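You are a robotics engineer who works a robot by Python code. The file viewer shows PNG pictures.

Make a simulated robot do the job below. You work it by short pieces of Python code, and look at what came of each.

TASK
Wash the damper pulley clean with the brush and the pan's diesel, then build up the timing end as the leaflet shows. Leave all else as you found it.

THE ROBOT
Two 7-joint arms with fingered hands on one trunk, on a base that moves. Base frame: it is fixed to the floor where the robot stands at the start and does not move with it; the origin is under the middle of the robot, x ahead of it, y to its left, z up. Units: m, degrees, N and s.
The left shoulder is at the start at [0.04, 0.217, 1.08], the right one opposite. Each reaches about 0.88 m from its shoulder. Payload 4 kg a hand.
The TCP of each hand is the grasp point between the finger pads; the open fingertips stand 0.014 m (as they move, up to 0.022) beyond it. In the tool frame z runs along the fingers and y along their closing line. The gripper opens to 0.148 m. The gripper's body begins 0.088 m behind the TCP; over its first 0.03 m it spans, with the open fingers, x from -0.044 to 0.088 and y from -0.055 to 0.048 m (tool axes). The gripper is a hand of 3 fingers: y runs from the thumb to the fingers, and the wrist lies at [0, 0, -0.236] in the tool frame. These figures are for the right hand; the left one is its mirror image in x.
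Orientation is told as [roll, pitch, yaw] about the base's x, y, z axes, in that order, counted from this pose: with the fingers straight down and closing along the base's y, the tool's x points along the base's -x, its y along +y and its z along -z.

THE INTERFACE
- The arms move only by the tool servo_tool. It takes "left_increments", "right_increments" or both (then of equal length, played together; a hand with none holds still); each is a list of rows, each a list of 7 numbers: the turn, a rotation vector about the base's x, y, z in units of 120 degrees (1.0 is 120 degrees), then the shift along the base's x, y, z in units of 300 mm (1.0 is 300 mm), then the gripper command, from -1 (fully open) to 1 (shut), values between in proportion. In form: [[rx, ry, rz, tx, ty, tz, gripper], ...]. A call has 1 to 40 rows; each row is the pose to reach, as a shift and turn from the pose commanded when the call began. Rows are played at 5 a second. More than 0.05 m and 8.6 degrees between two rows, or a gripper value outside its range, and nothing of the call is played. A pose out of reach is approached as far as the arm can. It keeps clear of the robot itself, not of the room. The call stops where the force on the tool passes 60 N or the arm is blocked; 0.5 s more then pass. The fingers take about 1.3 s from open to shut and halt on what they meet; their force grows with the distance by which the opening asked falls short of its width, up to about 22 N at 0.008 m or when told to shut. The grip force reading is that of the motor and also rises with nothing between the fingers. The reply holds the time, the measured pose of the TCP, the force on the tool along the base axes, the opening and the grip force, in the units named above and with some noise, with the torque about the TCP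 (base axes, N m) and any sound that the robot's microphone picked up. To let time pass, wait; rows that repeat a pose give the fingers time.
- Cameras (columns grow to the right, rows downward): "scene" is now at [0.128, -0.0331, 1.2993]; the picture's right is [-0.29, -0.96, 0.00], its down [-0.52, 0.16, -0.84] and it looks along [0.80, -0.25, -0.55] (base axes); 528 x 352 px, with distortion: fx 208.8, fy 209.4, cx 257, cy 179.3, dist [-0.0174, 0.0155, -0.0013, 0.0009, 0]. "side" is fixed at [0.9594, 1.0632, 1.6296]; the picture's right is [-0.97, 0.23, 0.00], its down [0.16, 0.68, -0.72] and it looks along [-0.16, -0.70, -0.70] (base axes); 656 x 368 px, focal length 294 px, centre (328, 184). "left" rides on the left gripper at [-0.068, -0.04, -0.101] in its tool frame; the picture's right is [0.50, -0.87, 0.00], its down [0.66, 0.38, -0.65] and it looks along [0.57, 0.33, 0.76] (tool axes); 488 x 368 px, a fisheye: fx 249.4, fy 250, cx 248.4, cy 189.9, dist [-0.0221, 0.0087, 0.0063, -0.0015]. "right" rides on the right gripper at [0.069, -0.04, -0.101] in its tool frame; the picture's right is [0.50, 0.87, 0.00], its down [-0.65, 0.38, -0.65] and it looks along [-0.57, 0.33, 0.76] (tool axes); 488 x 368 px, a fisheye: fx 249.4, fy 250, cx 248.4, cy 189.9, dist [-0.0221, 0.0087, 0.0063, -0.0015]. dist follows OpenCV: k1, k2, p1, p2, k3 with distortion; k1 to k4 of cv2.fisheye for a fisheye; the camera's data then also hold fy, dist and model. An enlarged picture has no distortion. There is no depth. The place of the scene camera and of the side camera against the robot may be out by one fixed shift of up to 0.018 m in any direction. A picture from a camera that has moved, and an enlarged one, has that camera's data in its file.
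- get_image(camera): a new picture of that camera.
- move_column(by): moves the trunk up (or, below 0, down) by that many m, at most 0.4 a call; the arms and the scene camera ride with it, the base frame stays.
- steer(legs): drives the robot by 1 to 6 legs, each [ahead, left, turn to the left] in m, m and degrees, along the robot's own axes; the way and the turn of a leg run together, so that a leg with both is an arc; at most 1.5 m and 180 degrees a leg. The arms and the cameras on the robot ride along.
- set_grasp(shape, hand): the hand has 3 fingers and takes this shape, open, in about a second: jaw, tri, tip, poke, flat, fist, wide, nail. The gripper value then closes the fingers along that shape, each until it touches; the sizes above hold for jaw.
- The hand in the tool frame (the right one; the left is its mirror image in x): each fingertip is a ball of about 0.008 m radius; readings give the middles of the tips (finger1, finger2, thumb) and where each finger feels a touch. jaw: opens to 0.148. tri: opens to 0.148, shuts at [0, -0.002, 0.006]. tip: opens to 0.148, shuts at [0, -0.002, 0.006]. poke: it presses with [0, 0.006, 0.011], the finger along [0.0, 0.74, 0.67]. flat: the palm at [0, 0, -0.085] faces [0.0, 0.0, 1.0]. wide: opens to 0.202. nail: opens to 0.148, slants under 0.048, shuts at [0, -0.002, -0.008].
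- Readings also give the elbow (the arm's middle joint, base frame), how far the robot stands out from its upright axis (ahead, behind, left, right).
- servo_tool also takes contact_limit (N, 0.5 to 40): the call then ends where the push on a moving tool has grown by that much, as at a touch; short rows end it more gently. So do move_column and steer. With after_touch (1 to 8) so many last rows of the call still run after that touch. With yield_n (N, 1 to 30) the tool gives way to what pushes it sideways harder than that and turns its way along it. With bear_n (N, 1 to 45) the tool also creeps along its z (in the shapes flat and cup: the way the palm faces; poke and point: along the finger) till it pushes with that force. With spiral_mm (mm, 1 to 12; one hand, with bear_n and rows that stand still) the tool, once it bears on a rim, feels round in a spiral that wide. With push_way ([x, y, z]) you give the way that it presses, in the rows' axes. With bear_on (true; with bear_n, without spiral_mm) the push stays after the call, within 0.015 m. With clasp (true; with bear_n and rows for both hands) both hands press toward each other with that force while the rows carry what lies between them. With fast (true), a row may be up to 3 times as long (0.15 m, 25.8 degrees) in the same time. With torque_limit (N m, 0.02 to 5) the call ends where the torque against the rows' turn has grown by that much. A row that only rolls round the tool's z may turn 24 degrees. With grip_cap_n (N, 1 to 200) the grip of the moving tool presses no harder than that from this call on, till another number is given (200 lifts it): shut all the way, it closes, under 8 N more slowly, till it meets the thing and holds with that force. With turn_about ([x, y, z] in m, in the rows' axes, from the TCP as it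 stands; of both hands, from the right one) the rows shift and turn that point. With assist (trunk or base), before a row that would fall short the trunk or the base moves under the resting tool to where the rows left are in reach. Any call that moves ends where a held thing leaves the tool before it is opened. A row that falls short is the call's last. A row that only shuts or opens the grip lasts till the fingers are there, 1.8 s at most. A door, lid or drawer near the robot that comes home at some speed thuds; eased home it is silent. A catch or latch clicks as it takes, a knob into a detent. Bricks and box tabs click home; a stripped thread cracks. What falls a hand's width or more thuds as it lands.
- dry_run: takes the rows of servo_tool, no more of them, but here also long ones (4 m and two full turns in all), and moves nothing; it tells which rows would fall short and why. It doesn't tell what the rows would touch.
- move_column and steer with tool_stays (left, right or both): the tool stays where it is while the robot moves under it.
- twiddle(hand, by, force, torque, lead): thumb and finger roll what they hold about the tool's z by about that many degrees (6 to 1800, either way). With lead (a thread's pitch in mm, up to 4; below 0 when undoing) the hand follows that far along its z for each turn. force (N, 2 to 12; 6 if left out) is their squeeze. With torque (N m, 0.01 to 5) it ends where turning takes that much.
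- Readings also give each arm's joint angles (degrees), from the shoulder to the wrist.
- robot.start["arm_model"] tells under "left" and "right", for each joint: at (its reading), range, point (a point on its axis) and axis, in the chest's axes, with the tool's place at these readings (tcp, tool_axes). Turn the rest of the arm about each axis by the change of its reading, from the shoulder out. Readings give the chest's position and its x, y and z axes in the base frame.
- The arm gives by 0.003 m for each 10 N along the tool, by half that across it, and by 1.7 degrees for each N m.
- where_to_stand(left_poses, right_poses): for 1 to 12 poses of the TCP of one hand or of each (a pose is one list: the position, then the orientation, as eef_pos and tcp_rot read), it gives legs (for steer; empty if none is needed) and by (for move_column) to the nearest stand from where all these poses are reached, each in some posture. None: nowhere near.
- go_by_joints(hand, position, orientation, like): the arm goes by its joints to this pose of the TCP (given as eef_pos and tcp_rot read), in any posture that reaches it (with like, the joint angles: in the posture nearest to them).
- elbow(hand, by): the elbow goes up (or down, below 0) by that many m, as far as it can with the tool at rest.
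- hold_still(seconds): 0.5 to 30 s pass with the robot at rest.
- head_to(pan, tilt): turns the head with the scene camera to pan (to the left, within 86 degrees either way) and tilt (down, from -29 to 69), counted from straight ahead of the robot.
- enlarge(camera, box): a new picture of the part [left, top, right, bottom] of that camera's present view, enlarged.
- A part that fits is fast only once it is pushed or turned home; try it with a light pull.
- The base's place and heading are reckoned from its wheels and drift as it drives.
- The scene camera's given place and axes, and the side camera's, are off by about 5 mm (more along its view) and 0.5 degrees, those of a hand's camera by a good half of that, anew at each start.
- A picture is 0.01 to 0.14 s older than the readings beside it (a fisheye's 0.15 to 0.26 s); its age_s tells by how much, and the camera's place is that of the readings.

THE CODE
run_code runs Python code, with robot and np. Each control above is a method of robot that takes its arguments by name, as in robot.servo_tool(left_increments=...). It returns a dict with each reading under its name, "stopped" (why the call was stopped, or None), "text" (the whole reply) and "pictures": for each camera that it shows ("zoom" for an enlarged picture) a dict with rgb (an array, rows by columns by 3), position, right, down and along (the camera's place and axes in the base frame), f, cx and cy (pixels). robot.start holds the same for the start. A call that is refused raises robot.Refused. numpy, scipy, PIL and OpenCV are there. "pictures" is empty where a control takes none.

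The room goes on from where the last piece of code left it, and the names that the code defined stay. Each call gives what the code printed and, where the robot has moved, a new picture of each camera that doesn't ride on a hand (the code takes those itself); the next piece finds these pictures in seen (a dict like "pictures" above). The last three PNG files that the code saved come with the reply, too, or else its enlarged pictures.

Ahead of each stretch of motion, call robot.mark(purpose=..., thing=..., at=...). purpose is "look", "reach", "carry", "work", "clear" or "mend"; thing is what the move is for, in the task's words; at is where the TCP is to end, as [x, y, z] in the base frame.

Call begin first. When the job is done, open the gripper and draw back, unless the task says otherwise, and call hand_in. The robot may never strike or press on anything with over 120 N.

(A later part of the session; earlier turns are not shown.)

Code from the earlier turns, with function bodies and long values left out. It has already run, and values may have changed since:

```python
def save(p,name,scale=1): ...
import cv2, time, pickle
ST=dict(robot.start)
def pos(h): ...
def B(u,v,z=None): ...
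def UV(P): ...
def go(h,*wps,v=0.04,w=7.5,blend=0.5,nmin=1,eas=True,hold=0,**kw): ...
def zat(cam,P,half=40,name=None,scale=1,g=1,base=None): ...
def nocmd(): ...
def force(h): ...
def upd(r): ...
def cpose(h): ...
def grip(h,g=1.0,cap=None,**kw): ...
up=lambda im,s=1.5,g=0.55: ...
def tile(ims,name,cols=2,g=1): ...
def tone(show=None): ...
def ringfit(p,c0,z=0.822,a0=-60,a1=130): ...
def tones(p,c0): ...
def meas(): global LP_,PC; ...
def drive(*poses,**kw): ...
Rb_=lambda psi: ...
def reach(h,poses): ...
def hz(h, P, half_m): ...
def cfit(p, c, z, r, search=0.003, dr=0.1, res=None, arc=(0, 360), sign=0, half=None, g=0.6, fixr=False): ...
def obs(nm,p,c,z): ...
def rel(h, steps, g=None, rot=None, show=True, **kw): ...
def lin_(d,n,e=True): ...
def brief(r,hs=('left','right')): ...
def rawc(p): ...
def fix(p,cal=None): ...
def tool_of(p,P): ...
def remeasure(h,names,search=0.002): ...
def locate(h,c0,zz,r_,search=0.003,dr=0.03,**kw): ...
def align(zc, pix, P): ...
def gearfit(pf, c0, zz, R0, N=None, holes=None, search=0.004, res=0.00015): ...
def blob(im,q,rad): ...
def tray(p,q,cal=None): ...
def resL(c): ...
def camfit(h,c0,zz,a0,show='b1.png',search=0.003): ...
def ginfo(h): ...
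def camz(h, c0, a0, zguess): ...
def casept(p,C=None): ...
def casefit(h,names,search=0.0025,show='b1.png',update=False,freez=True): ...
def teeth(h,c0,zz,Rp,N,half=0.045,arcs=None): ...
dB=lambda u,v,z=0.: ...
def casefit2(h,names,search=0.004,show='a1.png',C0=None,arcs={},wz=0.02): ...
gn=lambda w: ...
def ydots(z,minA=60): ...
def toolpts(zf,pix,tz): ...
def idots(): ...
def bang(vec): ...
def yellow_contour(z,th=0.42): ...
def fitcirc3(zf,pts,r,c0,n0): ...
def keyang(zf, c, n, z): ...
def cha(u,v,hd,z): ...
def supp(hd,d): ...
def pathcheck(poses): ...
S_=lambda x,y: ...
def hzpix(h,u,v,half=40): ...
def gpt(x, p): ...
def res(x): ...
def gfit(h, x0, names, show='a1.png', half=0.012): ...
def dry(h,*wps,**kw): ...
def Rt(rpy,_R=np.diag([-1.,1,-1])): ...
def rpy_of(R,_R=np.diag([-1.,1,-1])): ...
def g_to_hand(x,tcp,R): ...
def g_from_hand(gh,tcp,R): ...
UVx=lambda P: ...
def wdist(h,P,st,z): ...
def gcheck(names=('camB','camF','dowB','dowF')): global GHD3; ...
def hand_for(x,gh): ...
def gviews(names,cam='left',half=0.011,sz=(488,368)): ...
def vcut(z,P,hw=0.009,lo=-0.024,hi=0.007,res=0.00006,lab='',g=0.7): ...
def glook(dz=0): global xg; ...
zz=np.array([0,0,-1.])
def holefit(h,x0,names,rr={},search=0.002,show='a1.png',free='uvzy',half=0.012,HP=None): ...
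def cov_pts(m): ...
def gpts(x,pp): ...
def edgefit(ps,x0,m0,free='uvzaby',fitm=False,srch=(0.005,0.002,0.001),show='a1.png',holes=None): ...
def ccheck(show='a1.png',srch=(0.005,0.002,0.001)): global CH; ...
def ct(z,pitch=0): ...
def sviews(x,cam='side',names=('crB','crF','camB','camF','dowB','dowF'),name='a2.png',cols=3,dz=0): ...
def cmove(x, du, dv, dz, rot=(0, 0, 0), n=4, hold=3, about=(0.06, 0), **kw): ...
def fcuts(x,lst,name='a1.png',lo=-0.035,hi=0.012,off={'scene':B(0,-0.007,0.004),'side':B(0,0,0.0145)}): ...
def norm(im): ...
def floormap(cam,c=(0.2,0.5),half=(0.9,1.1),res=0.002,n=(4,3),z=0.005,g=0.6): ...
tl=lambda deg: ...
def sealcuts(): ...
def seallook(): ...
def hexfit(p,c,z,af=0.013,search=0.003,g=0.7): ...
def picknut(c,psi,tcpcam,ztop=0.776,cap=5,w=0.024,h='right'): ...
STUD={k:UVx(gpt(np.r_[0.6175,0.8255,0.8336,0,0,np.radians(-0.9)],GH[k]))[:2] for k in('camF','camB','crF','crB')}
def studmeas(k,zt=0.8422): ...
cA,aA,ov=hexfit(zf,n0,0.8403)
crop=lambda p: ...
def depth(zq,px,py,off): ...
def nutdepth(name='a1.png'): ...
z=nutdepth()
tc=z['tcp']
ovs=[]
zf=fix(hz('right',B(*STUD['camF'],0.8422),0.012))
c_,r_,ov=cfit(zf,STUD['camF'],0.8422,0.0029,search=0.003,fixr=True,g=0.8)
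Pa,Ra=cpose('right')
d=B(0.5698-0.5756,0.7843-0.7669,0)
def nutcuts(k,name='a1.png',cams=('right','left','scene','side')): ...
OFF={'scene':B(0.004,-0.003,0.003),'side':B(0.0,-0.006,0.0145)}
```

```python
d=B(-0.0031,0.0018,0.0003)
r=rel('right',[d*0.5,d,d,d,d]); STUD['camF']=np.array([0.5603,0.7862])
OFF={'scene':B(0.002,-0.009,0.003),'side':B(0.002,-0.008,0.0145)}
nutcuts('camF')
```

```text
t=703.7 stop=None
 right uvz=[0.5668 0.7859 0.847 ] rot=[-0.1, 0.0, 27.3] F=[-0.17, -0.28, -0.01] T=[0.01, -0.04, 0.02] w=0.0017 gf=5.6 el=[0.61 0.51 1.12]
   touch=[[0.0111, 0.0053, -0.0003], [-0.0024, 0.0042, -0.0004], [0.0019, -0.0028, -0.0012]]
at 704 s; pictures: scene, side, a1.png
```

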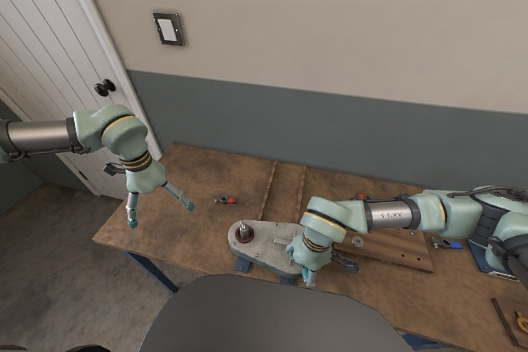

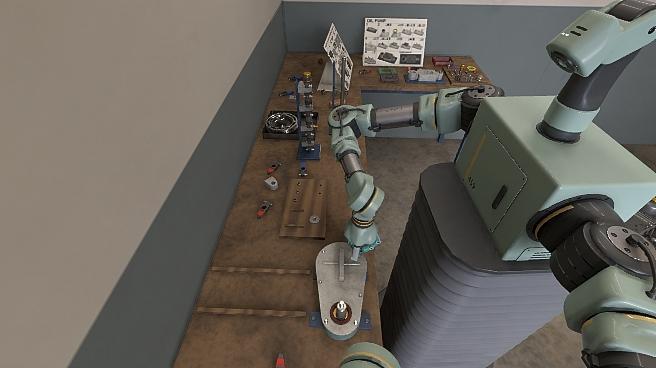

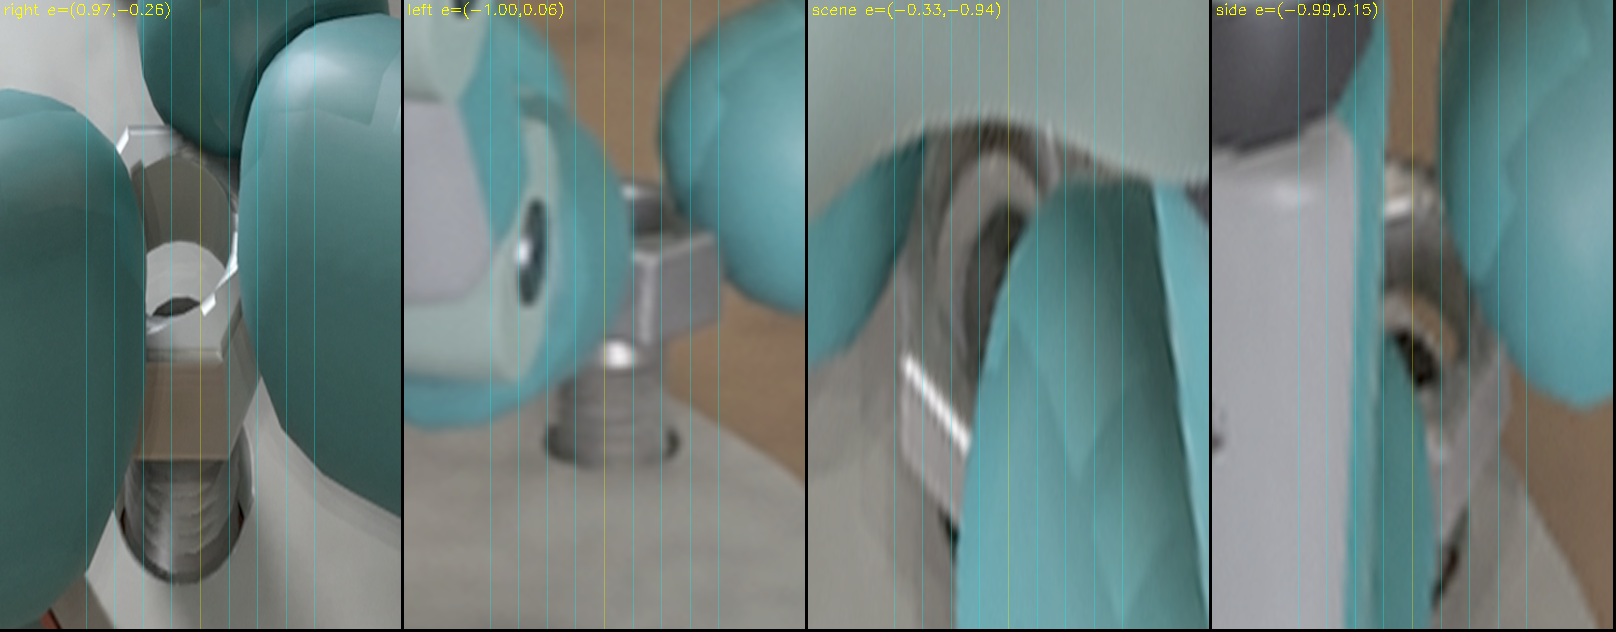

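```python
d=B(-0.0003,-0.0011,0)
r=rel('right',[d+zz*s for s in(0.0,0.0007,0.0014,0.0021,0.0028,0.0035,0.0042,0.005)],contact_limit=1.5)
r=rel('right',[zz*0]*2,show=False)
nutcuts('camF'); print(ST['right_touch'],force('right'))
```

```text
t=706.6 stop=stopped in row 8 (right hand): the force on the tool changed by as much as 
 right uvz=[0.5671 0.7863 0.8419] rot=[-0.1, -0.1, 27.3] F=[2.1, 1.5, 0.8] T=[0.02, -0.02, -0.01] w=0.0012 gf=5.3 el=[0.6  0.51 1.12]
   touch=[[0.0113, 0.0058, -0.0004], [-0.0017, 0.0044, 0.0012], [0.0012, -0.0031, -0.0008]]
[[0.0107, 0.0058, 0.0002], [-0.0028, 0.0054, 0.0007], [0.0008, -0.0028, 0.0009]] [ 2.04  2.16 -0.2 ]
at 707 s; pictures: scene, side, a1.png
```

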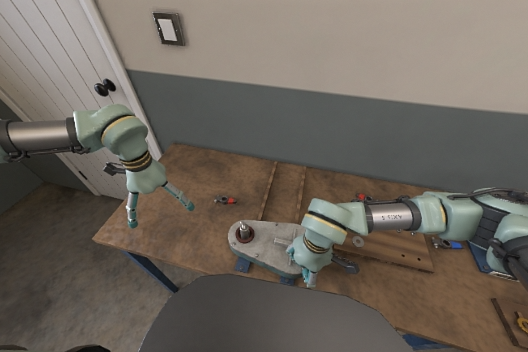

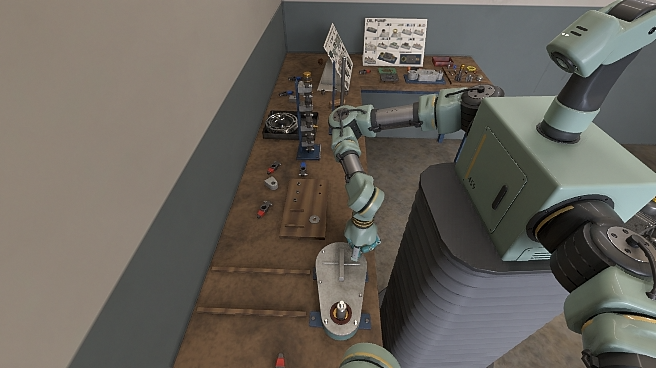

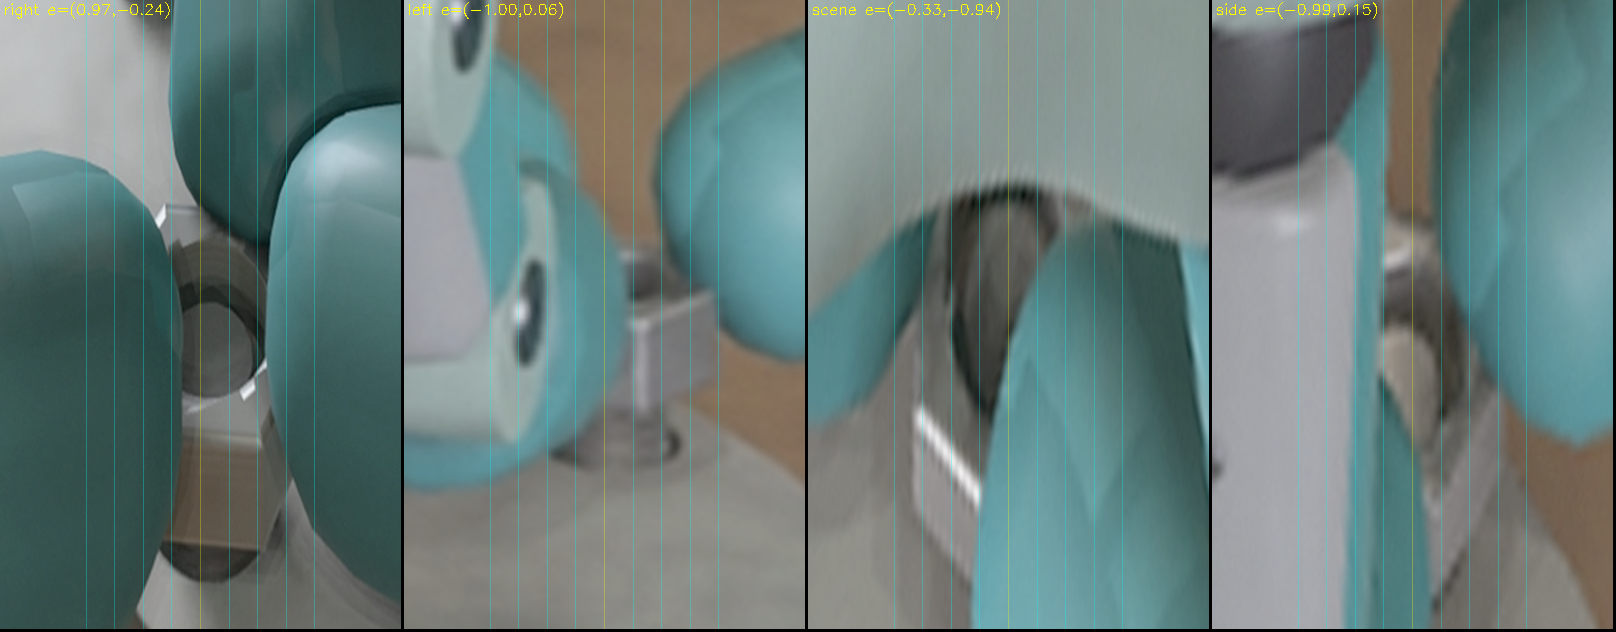

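```python
robot.mark(purpose='work',thing='small nut',at=[float(x) for x in B(0.5607,0.7865,0.835)])
d=B(-0.006,0.0003,-0.002)
r=rel('right',[zz*0,zz*0,d*0.5,d,d,d],g=[gn(0.014),gn(0.024),gn(0.024),gn(0.024),gn(0.024),gn(0.024)])
zf=fix(hz('right',B(*STUD['camF'],0.844),0.015)); c_,a_,ov=hexfit(zf,STUD['camF'],0.8445); print(c_,a_,UV(zf['tcp'])); save(ov,'a2.png')
nutcuts('camF')
```

```text
t=710.1 stop=None
 right uvz=[0.5606 0.7855 0.8399] rot=[-0.1, 0.0, 27.3] F=[-0.01, -0.33, -0.27] T=[-0.02, -0.01, -0.01] w=0.0236 gf=0.1 el=[0.6  0.51 1.12]
[0.56   0.7865] 12.464826292621407 [0.5604 0.7842 0.8418]
at 710 s; pictures: scene, side, a2.png, a1.png
```

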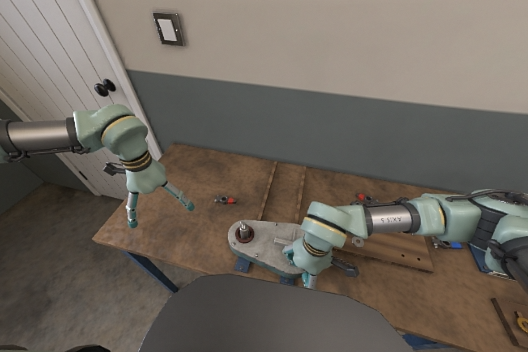

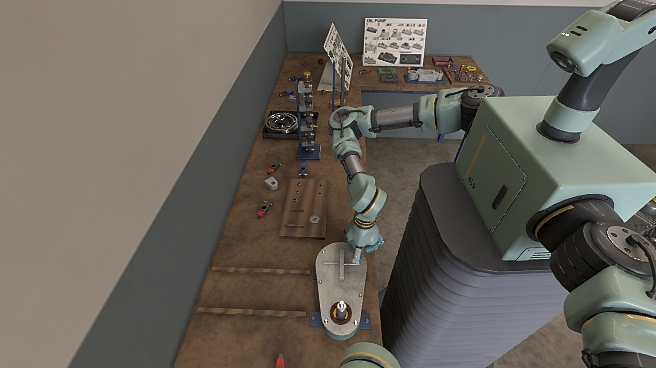

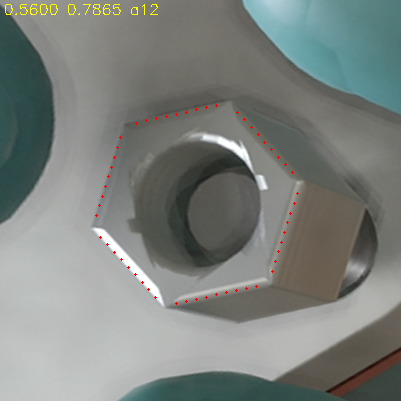

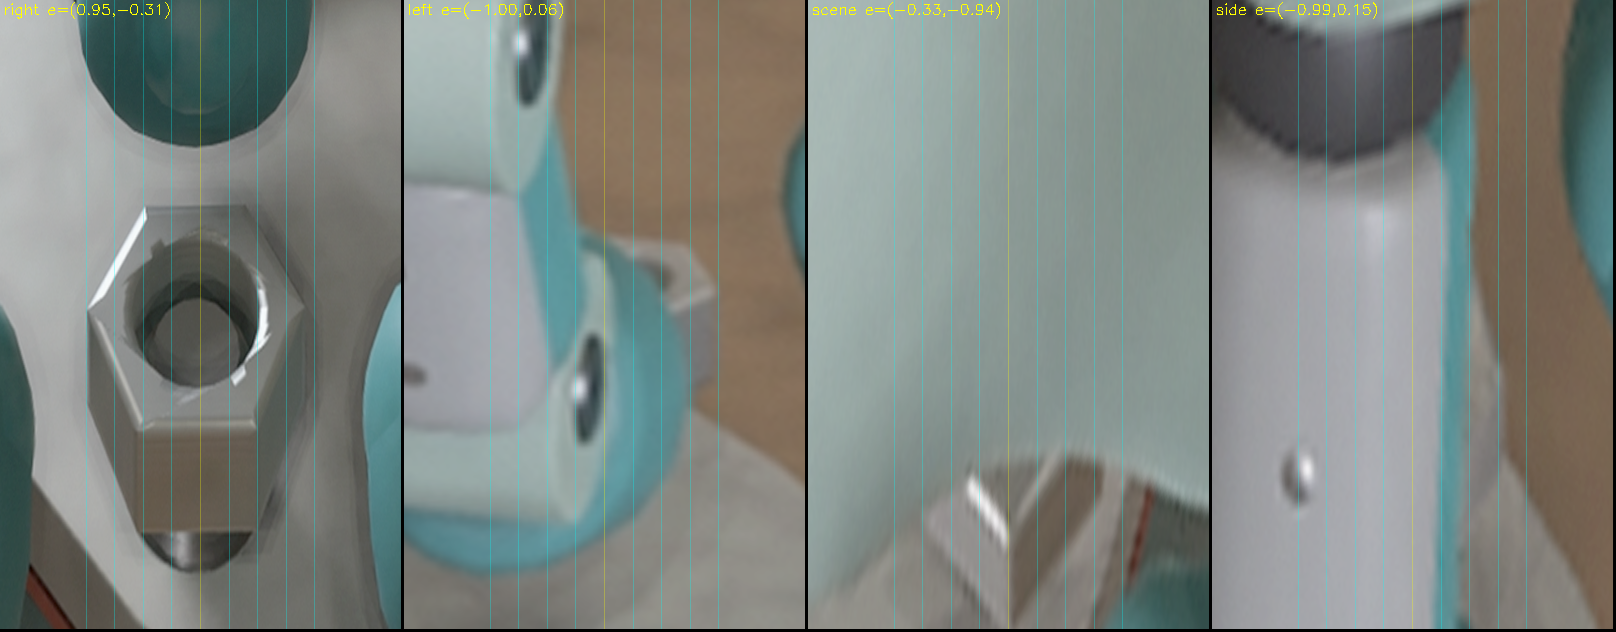

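```python
r=rel('right',[B(-0.0006,0.0012,-0.001)],g=gn(0.019),show=False)
r=upd(robot.twiddle(hand='right',by=1500,force=6,lead=1.25)); nocmd(); brief(r,('right',)); print(ST['right_fingertips'])
nutcuts('camF')
```

```text
t=780.6 stop=None
 right uvz=[0.5602 0.7858 0.84  ] rot=[-0.4, 0.2, -23.4] F=[-0.16, -0.09, -0.05] T=[0.03, -0.01, -0.03] w=0.0158 gf=0.0 el=[0.57 0.51 1.05]
  fingers rolled: 1130.0 | strokes: 7
[[0.0138, 0.0079, -0.0075], [-0.0138, 0.0082, -0.0076], [0.0006, -0.0167, -0.0078]]
at 781 s; pictures: scene, side, a1.png
```

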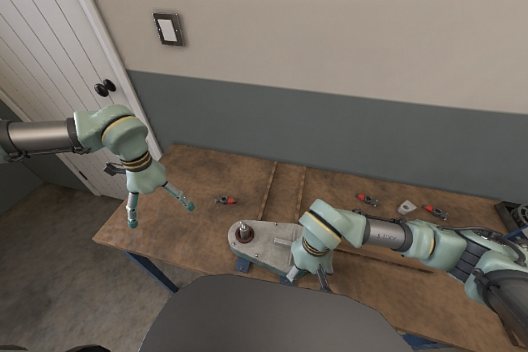

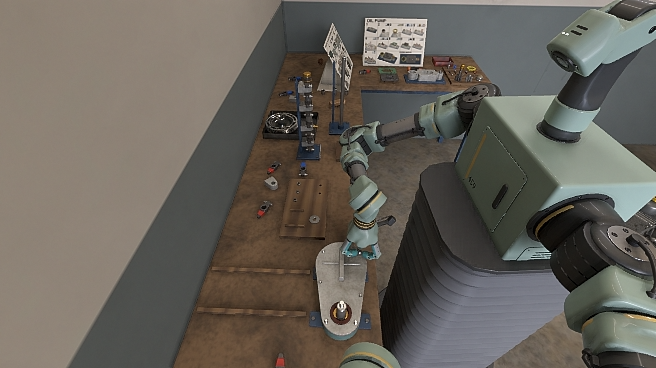

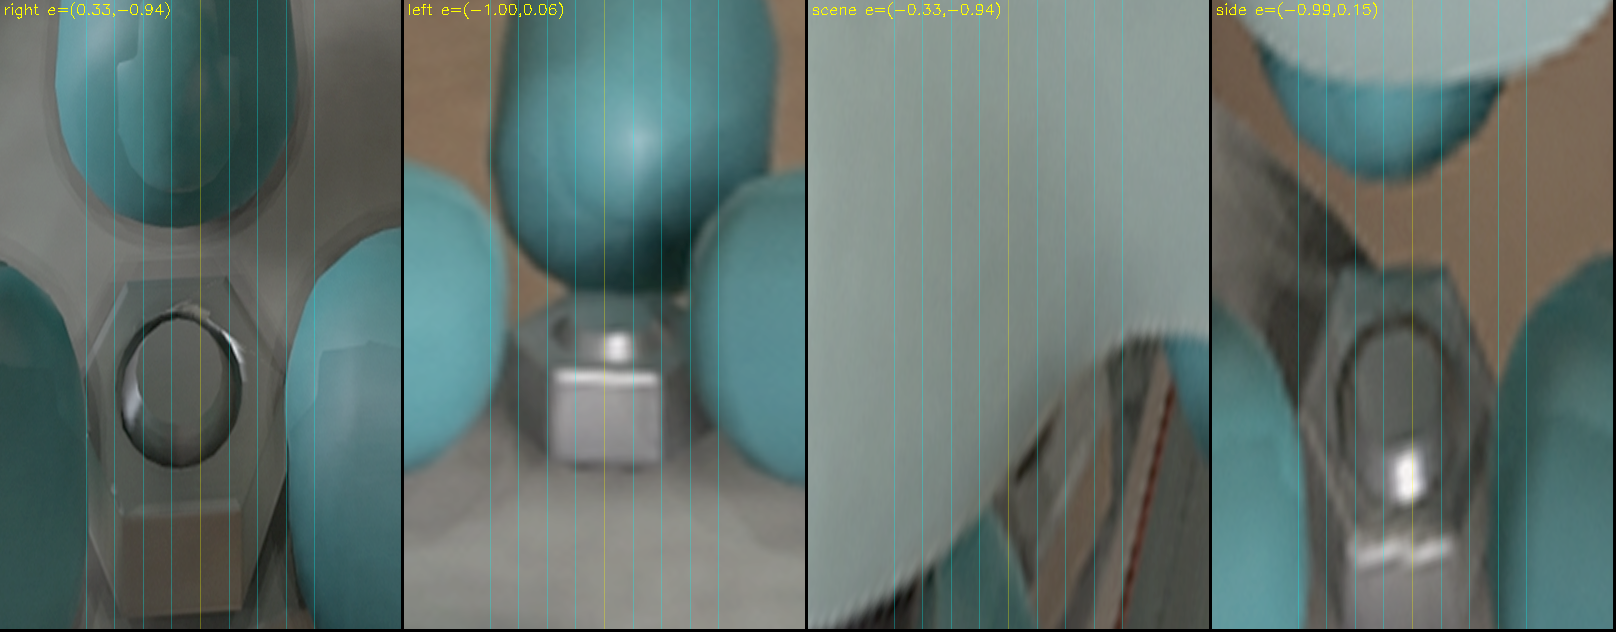

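```python
print(r['text']); print({k:v for k,v in r.items() if not k.startswith(('left','right','chest','text','pic'))})
P=B(*STUD['camF'],0.838); z1=hz('left',P,0.012); z2=hz('right',P,0.012); tile([up(z1['rgb'],1.3,0.6),up(z2['rgb'],1.3,0.6)],'a1.png',2)
```

```text
t: 780.6
left_eef_pos: [0.8986, 0.9966, 0.9495]
left_tcp_rot: [0.2, -0.4, 109.6]
left_ft_force: [0.4, 0.2, 0.3]
left_mean force: [0.05, -0.23, 0.12]
left_ft_torque: [0.01, -0.01, -0.02]
left_gripper_width: 0.1481
left_gripper_force: 0.0
left_shape: jaw
left_fingertips: [[-0.0717, 0.0415, 0.007], [0.0712, 0.0407, 0.0059], [0.0004, -0.0822, 0.0059]]
left_joint angles: [95.1, 66.7, -106.7, 119.3, -122.6, 94.4, 55.7]
left_elbow: [0.7532, 1.2282, 1.2466]
right_eef_pos: [0.7498, 0.6075, 0.84]
right_tcp_rot: [-0.4, 0.2, -23.4]
right_ft_force: [-0.4, 0.5, 1.0]
right_mean force: [-0.16, -0.09, -0.05]
right_ft_torque: [0.03, -0.01, -0.03]
right_gripper_width: 0.0158
right_gripper_force: 0.0
right_shape: nail
right_fingertips: [[0.0138, 0.0079, -0.0075], [-0.0138, 0.0082, -0.0076], [0.0006, -0.0167, -0.0078]]
right_joint angles: [55.5, 25.1, -83.5, 123.4, -164.2, 124.0, 152.4]
right_elbow: [0.6845, 0.3365, 1.0486]
trunk travel left (down, up): [-0.409, 0.096]
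robot x, y, heading: [0.4318, 0.7376, -11.7]
stands out: [0.484, 0.276, 0.614, 0.405]
chest position: [0.4408, 0.74, 1.2407]
chest axes: [[0.9794, -0.2018, -0.0038], [0.2018, 0.9794, -0.0012], [0.004, 0.0004, 1.0]]
head pan, tilt: [10.0, 48.0]
stops so far: 3, the hardest at 73 N
fingers rolled: 1130.0
strokes: 7
{'stopped': None, 't': 780.6, 'trunk travel left (down, up)': [-0.409, 0.096], 'robot x, y, heading': [0.4318, 0.7376, -11.7], 'stands out': [0.484, 0.276, 0.614, 0.405], 'head pan, tilt': [10.0, 48.0], 'stops so far': '3, the hardest at 73 N', 'fingers rolled': 1130.0, 'strokes': 7}
at 781 s; pictures: a1.png
```

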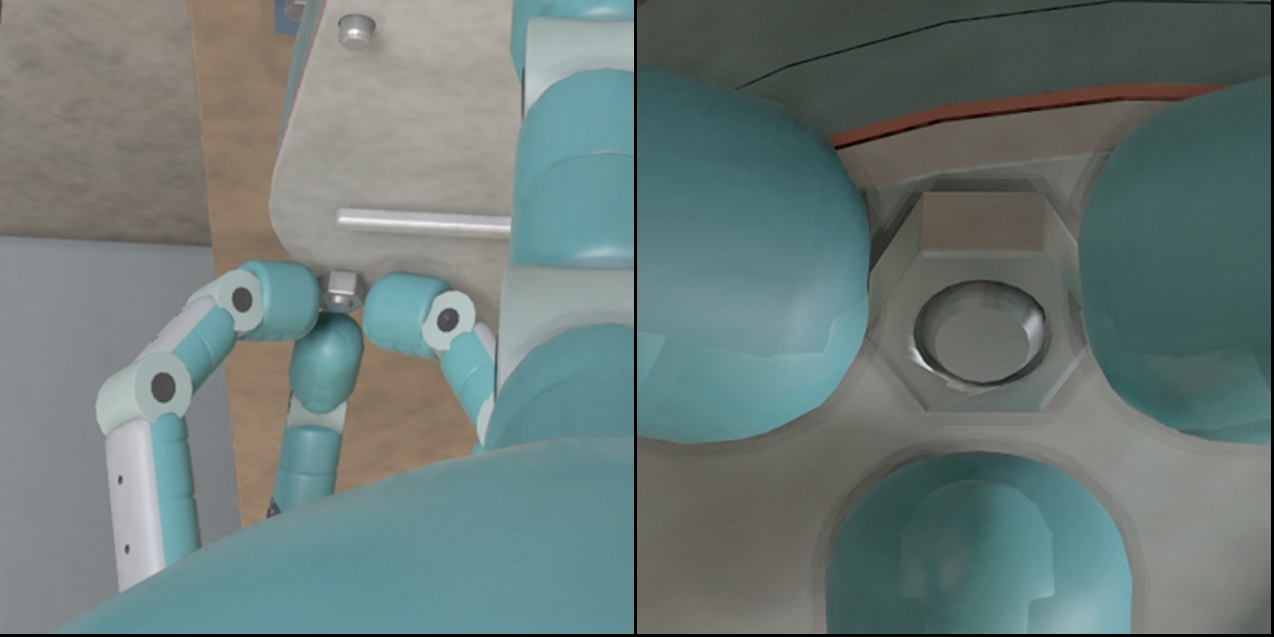

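```python
r=rel('right',[zz*0.002,zz*0.0045],g=gn(0.017),contact_limit=3,show=False)
r=upd(robot.twiddle(hand='right',by=600,force=10,torque=0.15,lead=1.25)); nocmd(); brief(r,('right',)); print(ST['right_joint angles'])
nutcuts('camF')
```

```text
t=825.2 stop=the grip shut on nothing
 right uvz=[0.5599 0.783  0.8393] rot=[0.3, 0.1, 155.9] F=[-1.07, -2.21, 0.21] T=[-0.02, -0.01, -0.06] w=0.0034 gf=9.8 el=[0.63 0.54 1.19]
   touch=[[0.0027, 0.0008, -0.0028], [-0.0026, 0.0008, -0.0031], None]
  fingers rolled: 540.0 | strokes: 4 | stopped: the grip shut on nothing
[84.1, 20.3, -118.5, 123.9, -136.4, 81.5, 8.7]
at 825 s; pictures: scene, side, a1.png
```

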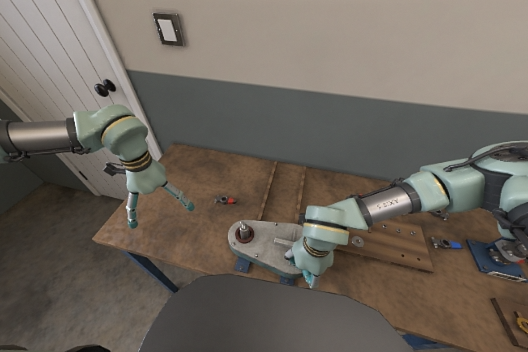

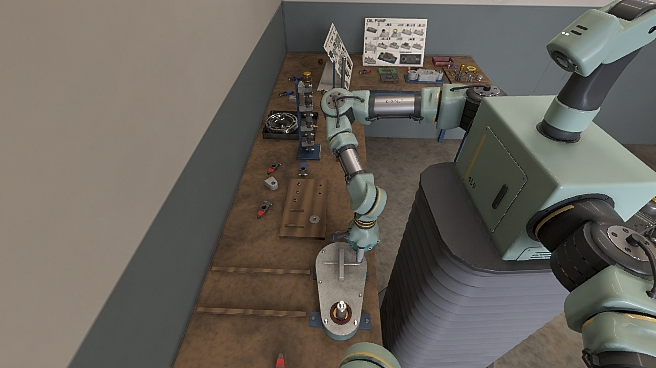

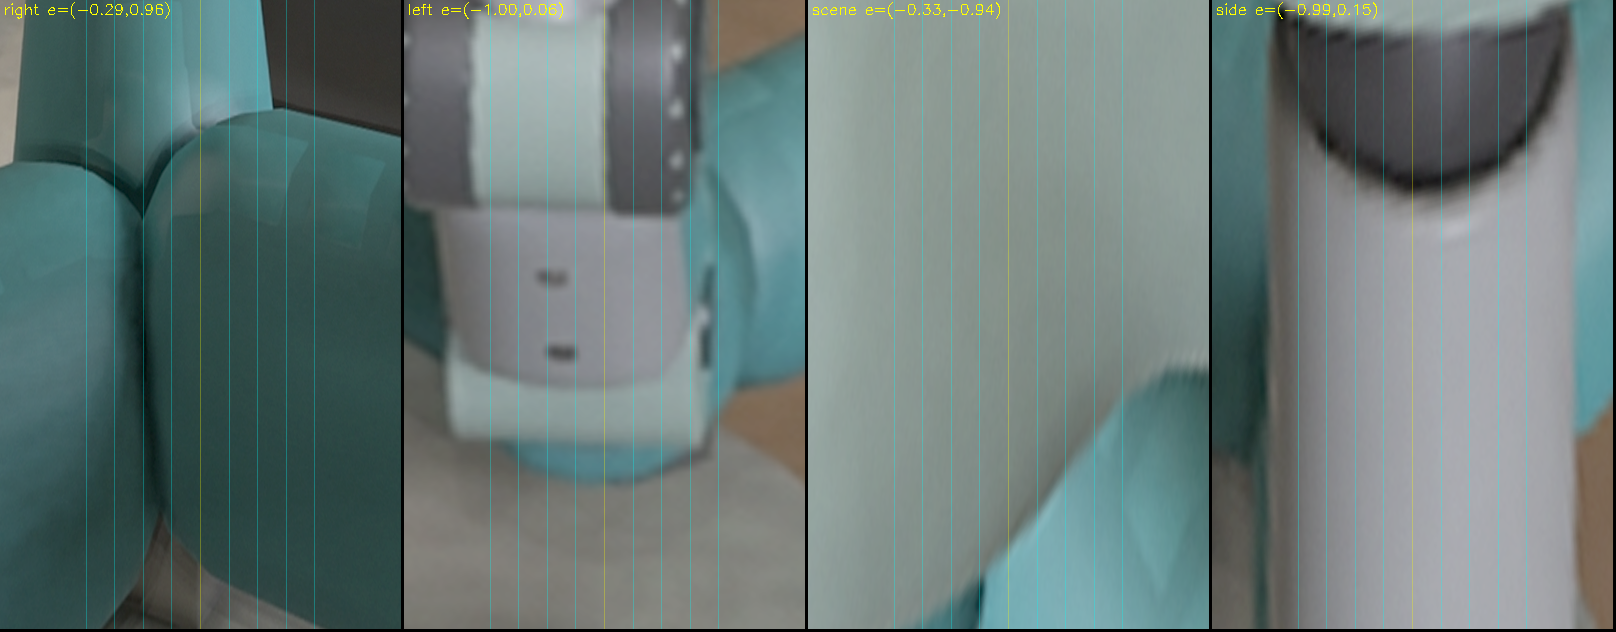

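```python
robot.mark(purpose='work',thing='small nut',at=[float(x) for x in B(0.5603,0.7862,0.835)])
d=B(0.5603,0.7862,0.8375)-cpose('right')[0]
r=rel('right',[-zz*0.0005,zz*0,d*0.5,d,d,d,d],g=[gn(0.01),gn(0.021)]+[gn(0.021)]*5)
nutcuts('camF')
zf=fix(hz('right',B(*STUD['camF'],0.84),0.015)); c_,a_,ov=hexfit(zf,STUD['camF'],0.840); print(c_,a_,UV(zf['tcp'])); save(ov,'a2.png')
```

```text
t=827.6 stop=None
 right uvz=[0.5608 0.7863 0.8375] rot=[0.3, 0.1, 155.9] F=[-0.01, 0.14, -0.04] T=[-0.05, -0.01, 0.02] w=0.0212 gf=0.0 el=[0.63 0.54 1.19]
[0.5606 0.7851] 2.3243242992895827 [0.5615 0.7861 0.8385]
at 828 s; pictures: scene, side, a1.png, a2.png
```

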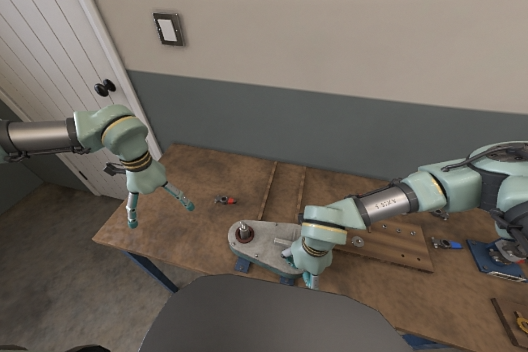

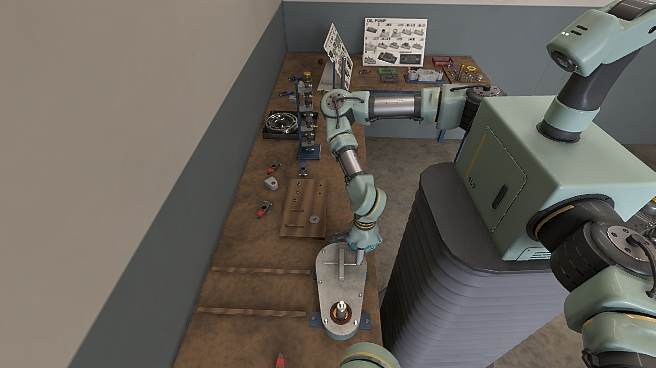

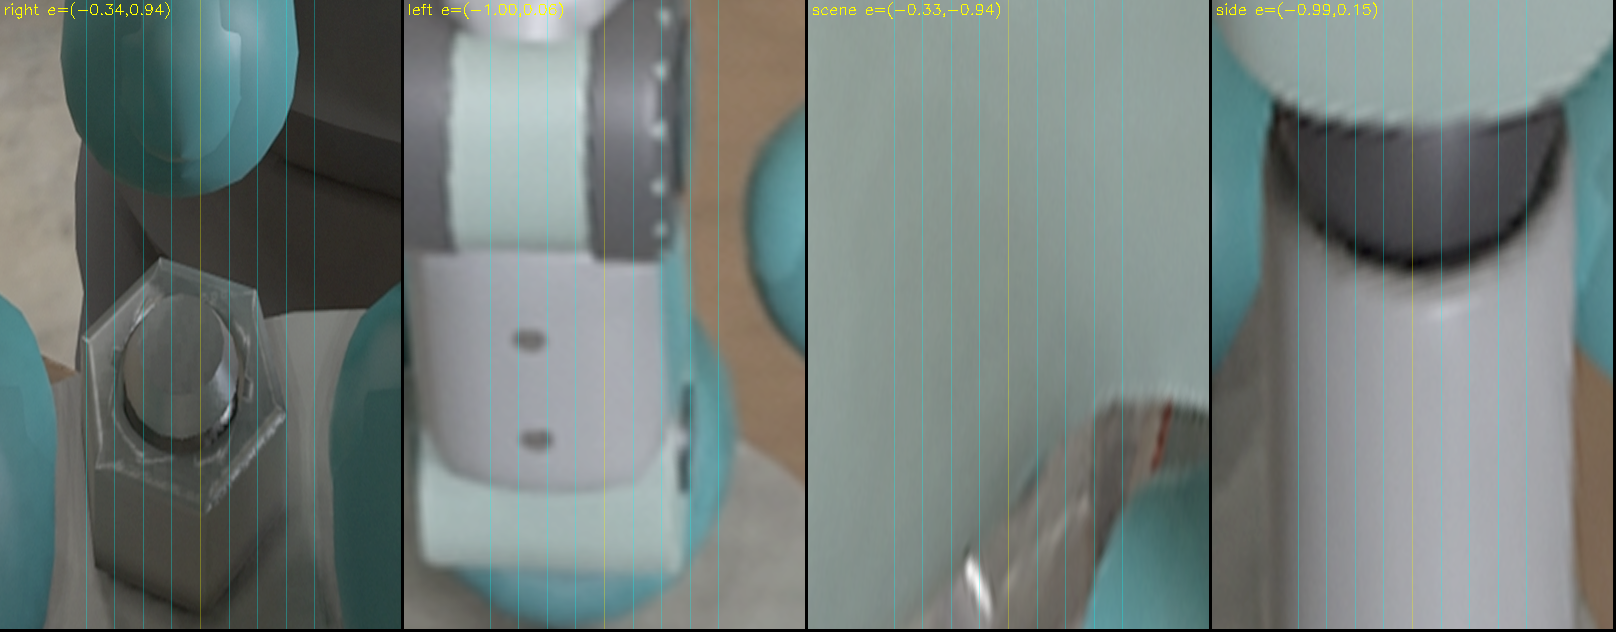

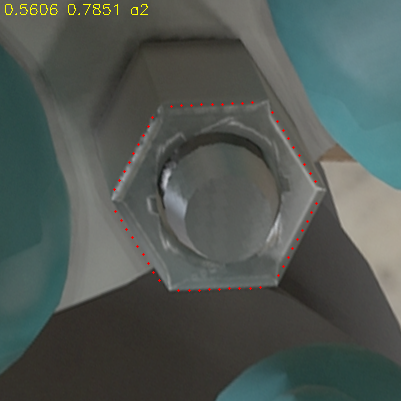

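```python
r=go('right',(B(0.5601,0.7855,0.8348),Rb_(152.3),gn(0.017)),v=0.003,w=7,show=False)
r=grip('right',gn(0.003),cap=18); print(ST['right_fingertips'])
for a in (8,8,8):
    r=rel('right',[zz*0]*4,rot=[[0,0,-a/2],[0,0,-a],[0,0,-a],[0,0,-a]]); print(ST['right_fingertips'])
    zf=fix(hz('right',B(*STUD['camF'],0.84),0.012)); 
    if abs(ST['right_ft_torque'][2])>0.13: break
save(up(zf['rgb'],1.3,0.55),'a1.png')
```

```text
t=830.3 stop=None
 right uvz=[0.5598 0.7844 0.8371] rot=[0.0, 0.1, 136.9] F=[0.33, 0.35, 3.08] T=[0.01, 0.01, 0.01] w=0.0057 gf=4.9 el=[0.62 0.53 1.17]
   touch=[[0.0002, 0.0032, -0.0067], None, [-0.0006, -0.0032, -0.0048]]
[[0.006, 0.004, -0.011], [-0.0062, 0.0029, -0.0116], [0.0004, -0.0075, -0.0105]]
t=831.2 stop=None
 right uvz=[0.5597 0.7845 0.8374] rot=[0.1, 0.2, 128.8] F=[1.11, -0.5, 5.12] T=[0.01, -0.01, 0.02] w=0.0055 gf=4.8 el=[0.63 0.53 1.16]
   touch=[[0.0014, 0.0022, -0.0055], None, None]
[[0.0065, 0.0027, -0.0114], [-0.0062, 0.0029, -0.0116], [0.0004, -0.0075, -0.0105]]
t=832.6 stop=None
 right uvz=[0.5609 0.7875 0.8375] rot=[0.3, 0.3, 121.0] F=[0.84, 2.48, 5.13] T=[-0.09, -0.03, -0.03] w=0.0044 gf=3.7 el=[0.62 0.53 1.16]
   touch=[[0.0027, 0.0023, -0.0048], [-0.0012, 0.0007, -0.0063], [0.0003, -0.0037, -0.0038]]
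[[0.0062, 0.0045, -0.0112], [-0.0062, 0.0029, -0.0116], [0.0004, -0.0075, -0.0105]]
t=834.1 stop=None
 right uvz=[0.5593 0.7876 0.8387] rot=[0.0, 0.1, 112.8] F=[1.32, 3.2, 8.05] T=[-0.12, -0.01, 0.04] w=0.0037 gf=3.0 el=[0.62 0.52 1.15]
   touch=[[0.0044, 0.0015, -0.0036], [0.0002, 0.0017, -0.0036], [0.0001, -0.003, -0.0031]]
[[0.0054, 0.0032, -0.0113], [-0.0062, 0.0029, -0.0116], [0.0011, -0.0079, -0.0094]]
at 834 s; pictures: scene, side, a1.png
```

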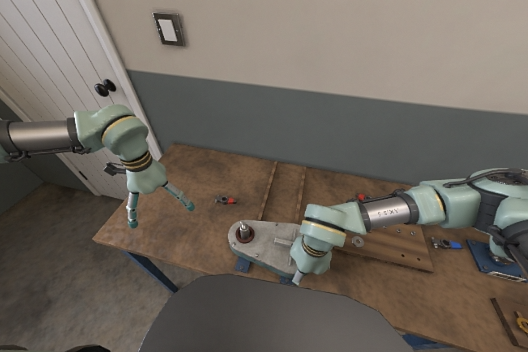

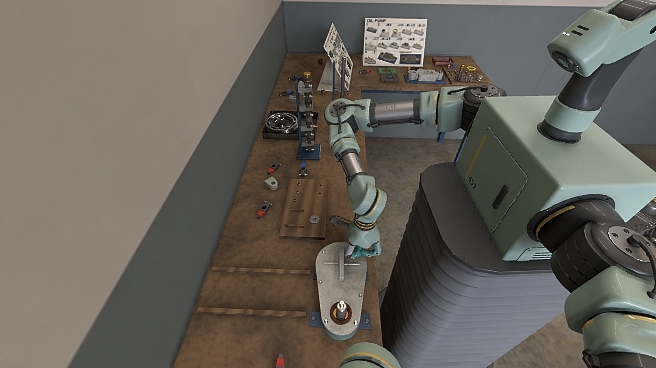

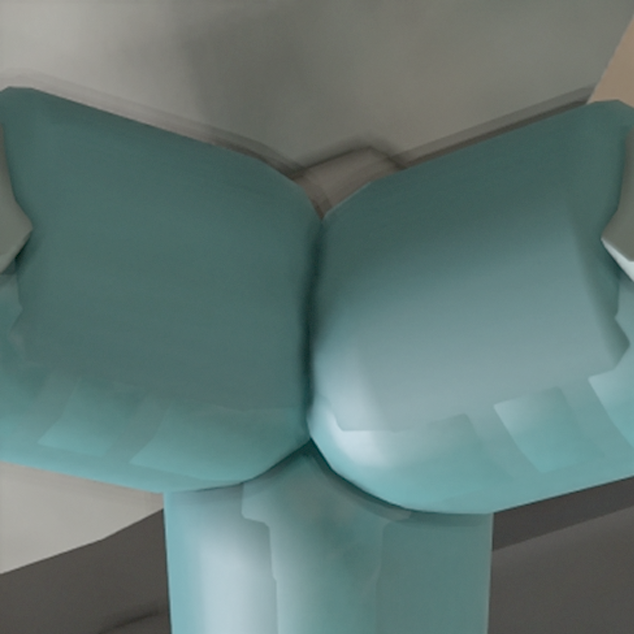

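```python
r=rel('right',[-zz*0.001]*2,g=[gn(0.012),gn(0.02)],show=False); nocmd()
r=go('right',(B(0.5603,0.7858,0.8372),Rb_(152.3),gn(0.018)),v=0.003,w=8,hold=3)
def nutangle(k,ztop=0.840,name='a2.png'):
    zf=fix(hz('right',B(*STUD[k],ztop),0.015)); c_,a_,ov=hexfit(zf,STUD[k],ztop,search=0.0024); print('nut',c_,'flats %.1f'%a_,'tcp',UV(zf['tcp']))
    if name: save(ov,name)
    return c_,a_,zf['tcp']
nutangle('camF')
r=grip('right',gn(0.0),cap=8); print(ST['right_fingertips'])
z=hz('right',pos('right'),0.012); save(up(z['rgb'],1.3,0.55),'a1.png')
```

```text
t=836.5 stop=None
 right uvz=[0.5606 0.786  0.8378] rot=[-0.2, 0.0, 137.0] F=[-0.03, 0.32, -0.05] T=[0.01, 0.02, 0.01] w=0.0193 gf=0.2 el=[0.63 0.53 1.17]
nut [0.5586 0.7856] flats 2.7 tcp [0.5598 0.7871 0.8383]
t=838.2 stop=None
 right uvz=[0.5603 0.7858 0.8376] rot=[-0.2, 0.1, 136.9] F=[-0.15, -0.73, 2.35] T=[0.01, 0.02, 0.0] w=0.0038 gf=7.9 el=[0.63 0.53 1.17]
   touch=[[0.0032, 0.0024, -0.0024], [-0.0022, 0.0012, -0.0021], [0.001, -0.0024, -0.0036]]
[[0.0071, 0.0036, -0.0089], [-0.0075, 0.0042, -0.0091], [0.0003, -0.0074, -0.0088]]
at 838 s; pictures: scene, side, a2.png, a1.png
```

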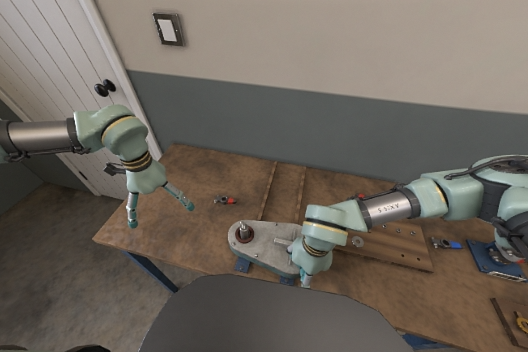

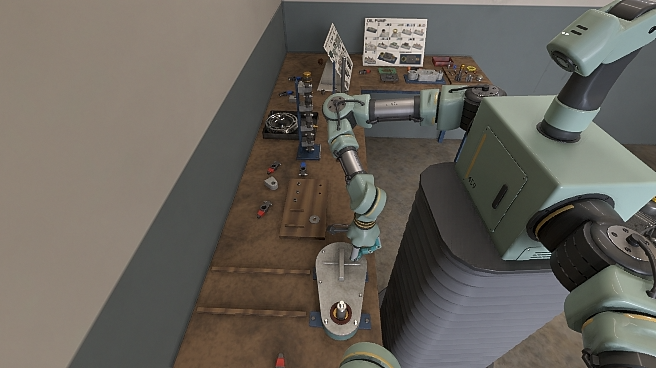

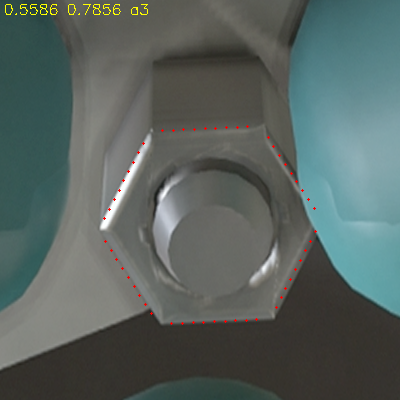

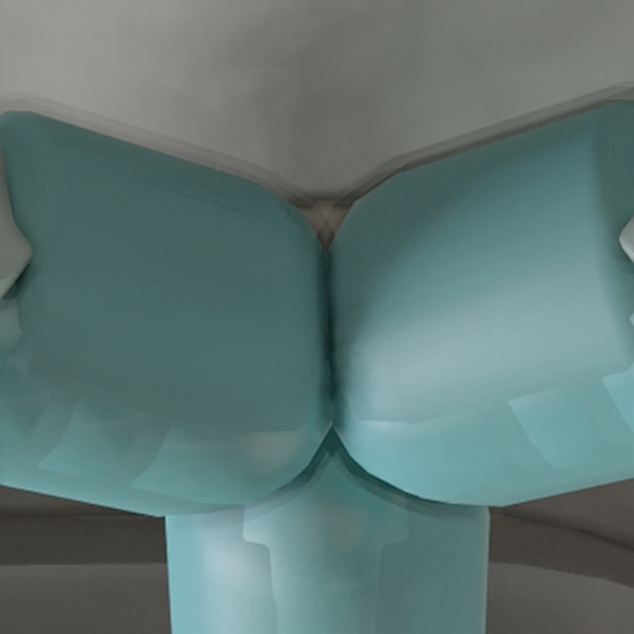

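```python
r=rel('right',[zz*0]*2,g=[gn(0.012),gn(0.02)],show=False)
r=rel('right',[B(-0.0004,-0.0006,-0.0015),B(-0.0004,-0.0006,-0.003),B(-0.0004,-0.0006,-0.0042)],g=gn(0.02),contact_limit=3)
for w_ in(0.015,0.0115,0.008):
    r=grip('right',gn(w_),cap=8); print(ST['right_fingertips'])
z=hz('right',pos('right'),0.012); save(up(z['rgb'],1.3,0.55),'a1.png')
```

```text
t=840.6 stop=None
 right uvz=[0.5611 0.7855 0.8343] rot=[-0.2, 0.1, 137.0] F=[0.4, -0.1, 0.0] T=[0.0, -0.01, -0.01] w=0.0198 gf=0.0 el=[0.62 0.53 1.17]
t=841.7 stop=None
 right uvz=[0.5608 0.7853 0.8341] rot=[-0.2, 0.0, 136.9] F=[-0.16, 0.01, -0.17] T=[-0.01, -0.03, -0.02] w=0.0163 gf=0.0 el=[0.62 0.53 1.17]
[[0.0131, 0.0087, -0.0093], [-0.0127, 0.0083, -0.0088], [-0.0004, -0.0157, -0.0072]]
t=842.7 stop=None
 right uvz=[0.561  0.7852 0.8347] rot=[-0.2, 0.1, 136.9] F=[0.15, -0.11, 0.32] T=[0.01, 0.07, 0.03] w=0.012 gf=0.0 el=[0.63 0.53 1.17]
[[0.0125, 0.0071, -0.0078], [-0.0112, 0.0066, -0.0091], [0.0003, -0.0149, -0.0091]]
t=843.9 stop=None
 right uvz=[0.56   0.7864 0.8369] rot=[-0.2, 0.1, 137.0] F=[0.01, -1.07, 3.86] T=[-0.02, 0.01, 0.03] w=0.0107 gf=5.2 el=[0.62 0.53 1.17]
[[0.0094, 0.0059, -0.0086], [-0.0106, 0.0059, -0.0099], [0.0004, -0.0118, -0.0092]]
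at 844 s; pictures: scene, side, a1.png
```

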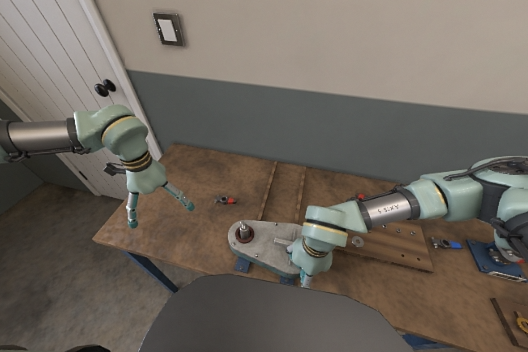

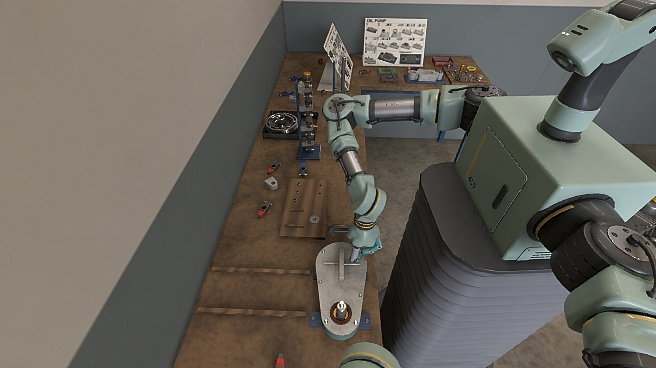

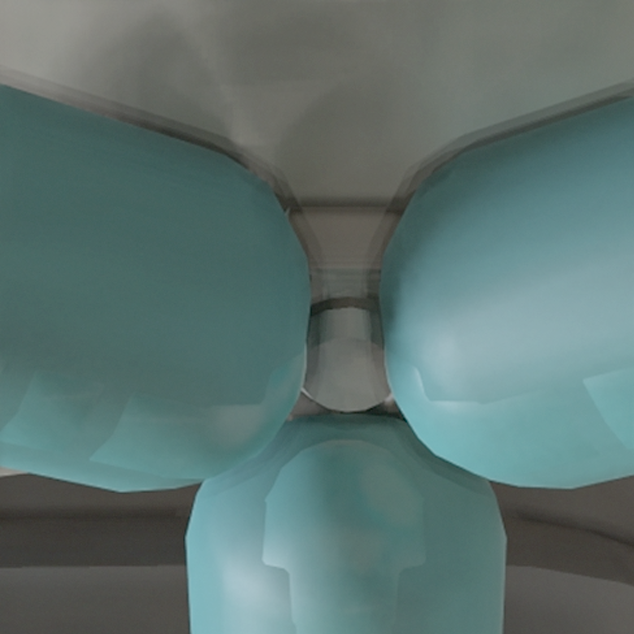

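```python
r=rel('right',[zz*0]*6,g=gn(0.008),bear_n=10); print(ST['right_fingertips'])
r=rel('right',[zz*0]*6,g=gn(0.005),bear_n=12,grip_cap_n=14,rot=[[0,0,-a] for a in(0,0,6,12,18,18)]); print(ST['right_fingertips'])
z=hz('right',pos('right'),0.012); save(up(z['rgb'],1.3,0.55),'a1.png')
```

```text
t=845.3 stop=None
 right uvz=[0.5603 0.785  0.8331] rot=[-0.2, 0.1, 136.9] F=[0.13, -0.93, 7.5] T=[-0.02, 0.0, 0.02] w=0.0111 gf=6.1 el=[0.63 0.53 1.17]
[[0.0098, 0.0061, -0.0094], [-0.0106, 0.0059, -0.0099], [0.0003, -0.0114, -0.0104]]
t=847.0 stop=stopped in row 5 (right hand): the held thing left the tool; the commanded 
 right uvz=[0.5611 0.7871 0.8387] rot=[-0.5, 0.2, 131.9] F=[-0.1, -0.6, 8.0] T=[0.01, -0.01, 0.02] w=0.0066 gf=0.1 el=[0.62 0.53 1.16]
[[0.0082, 0.0042, -0.0097], [-0.0081, 0.0031, -0.009], [0.0003, -0.0096, -0.0087]]
at 847 s; pictures: scene, side, a1.png
```

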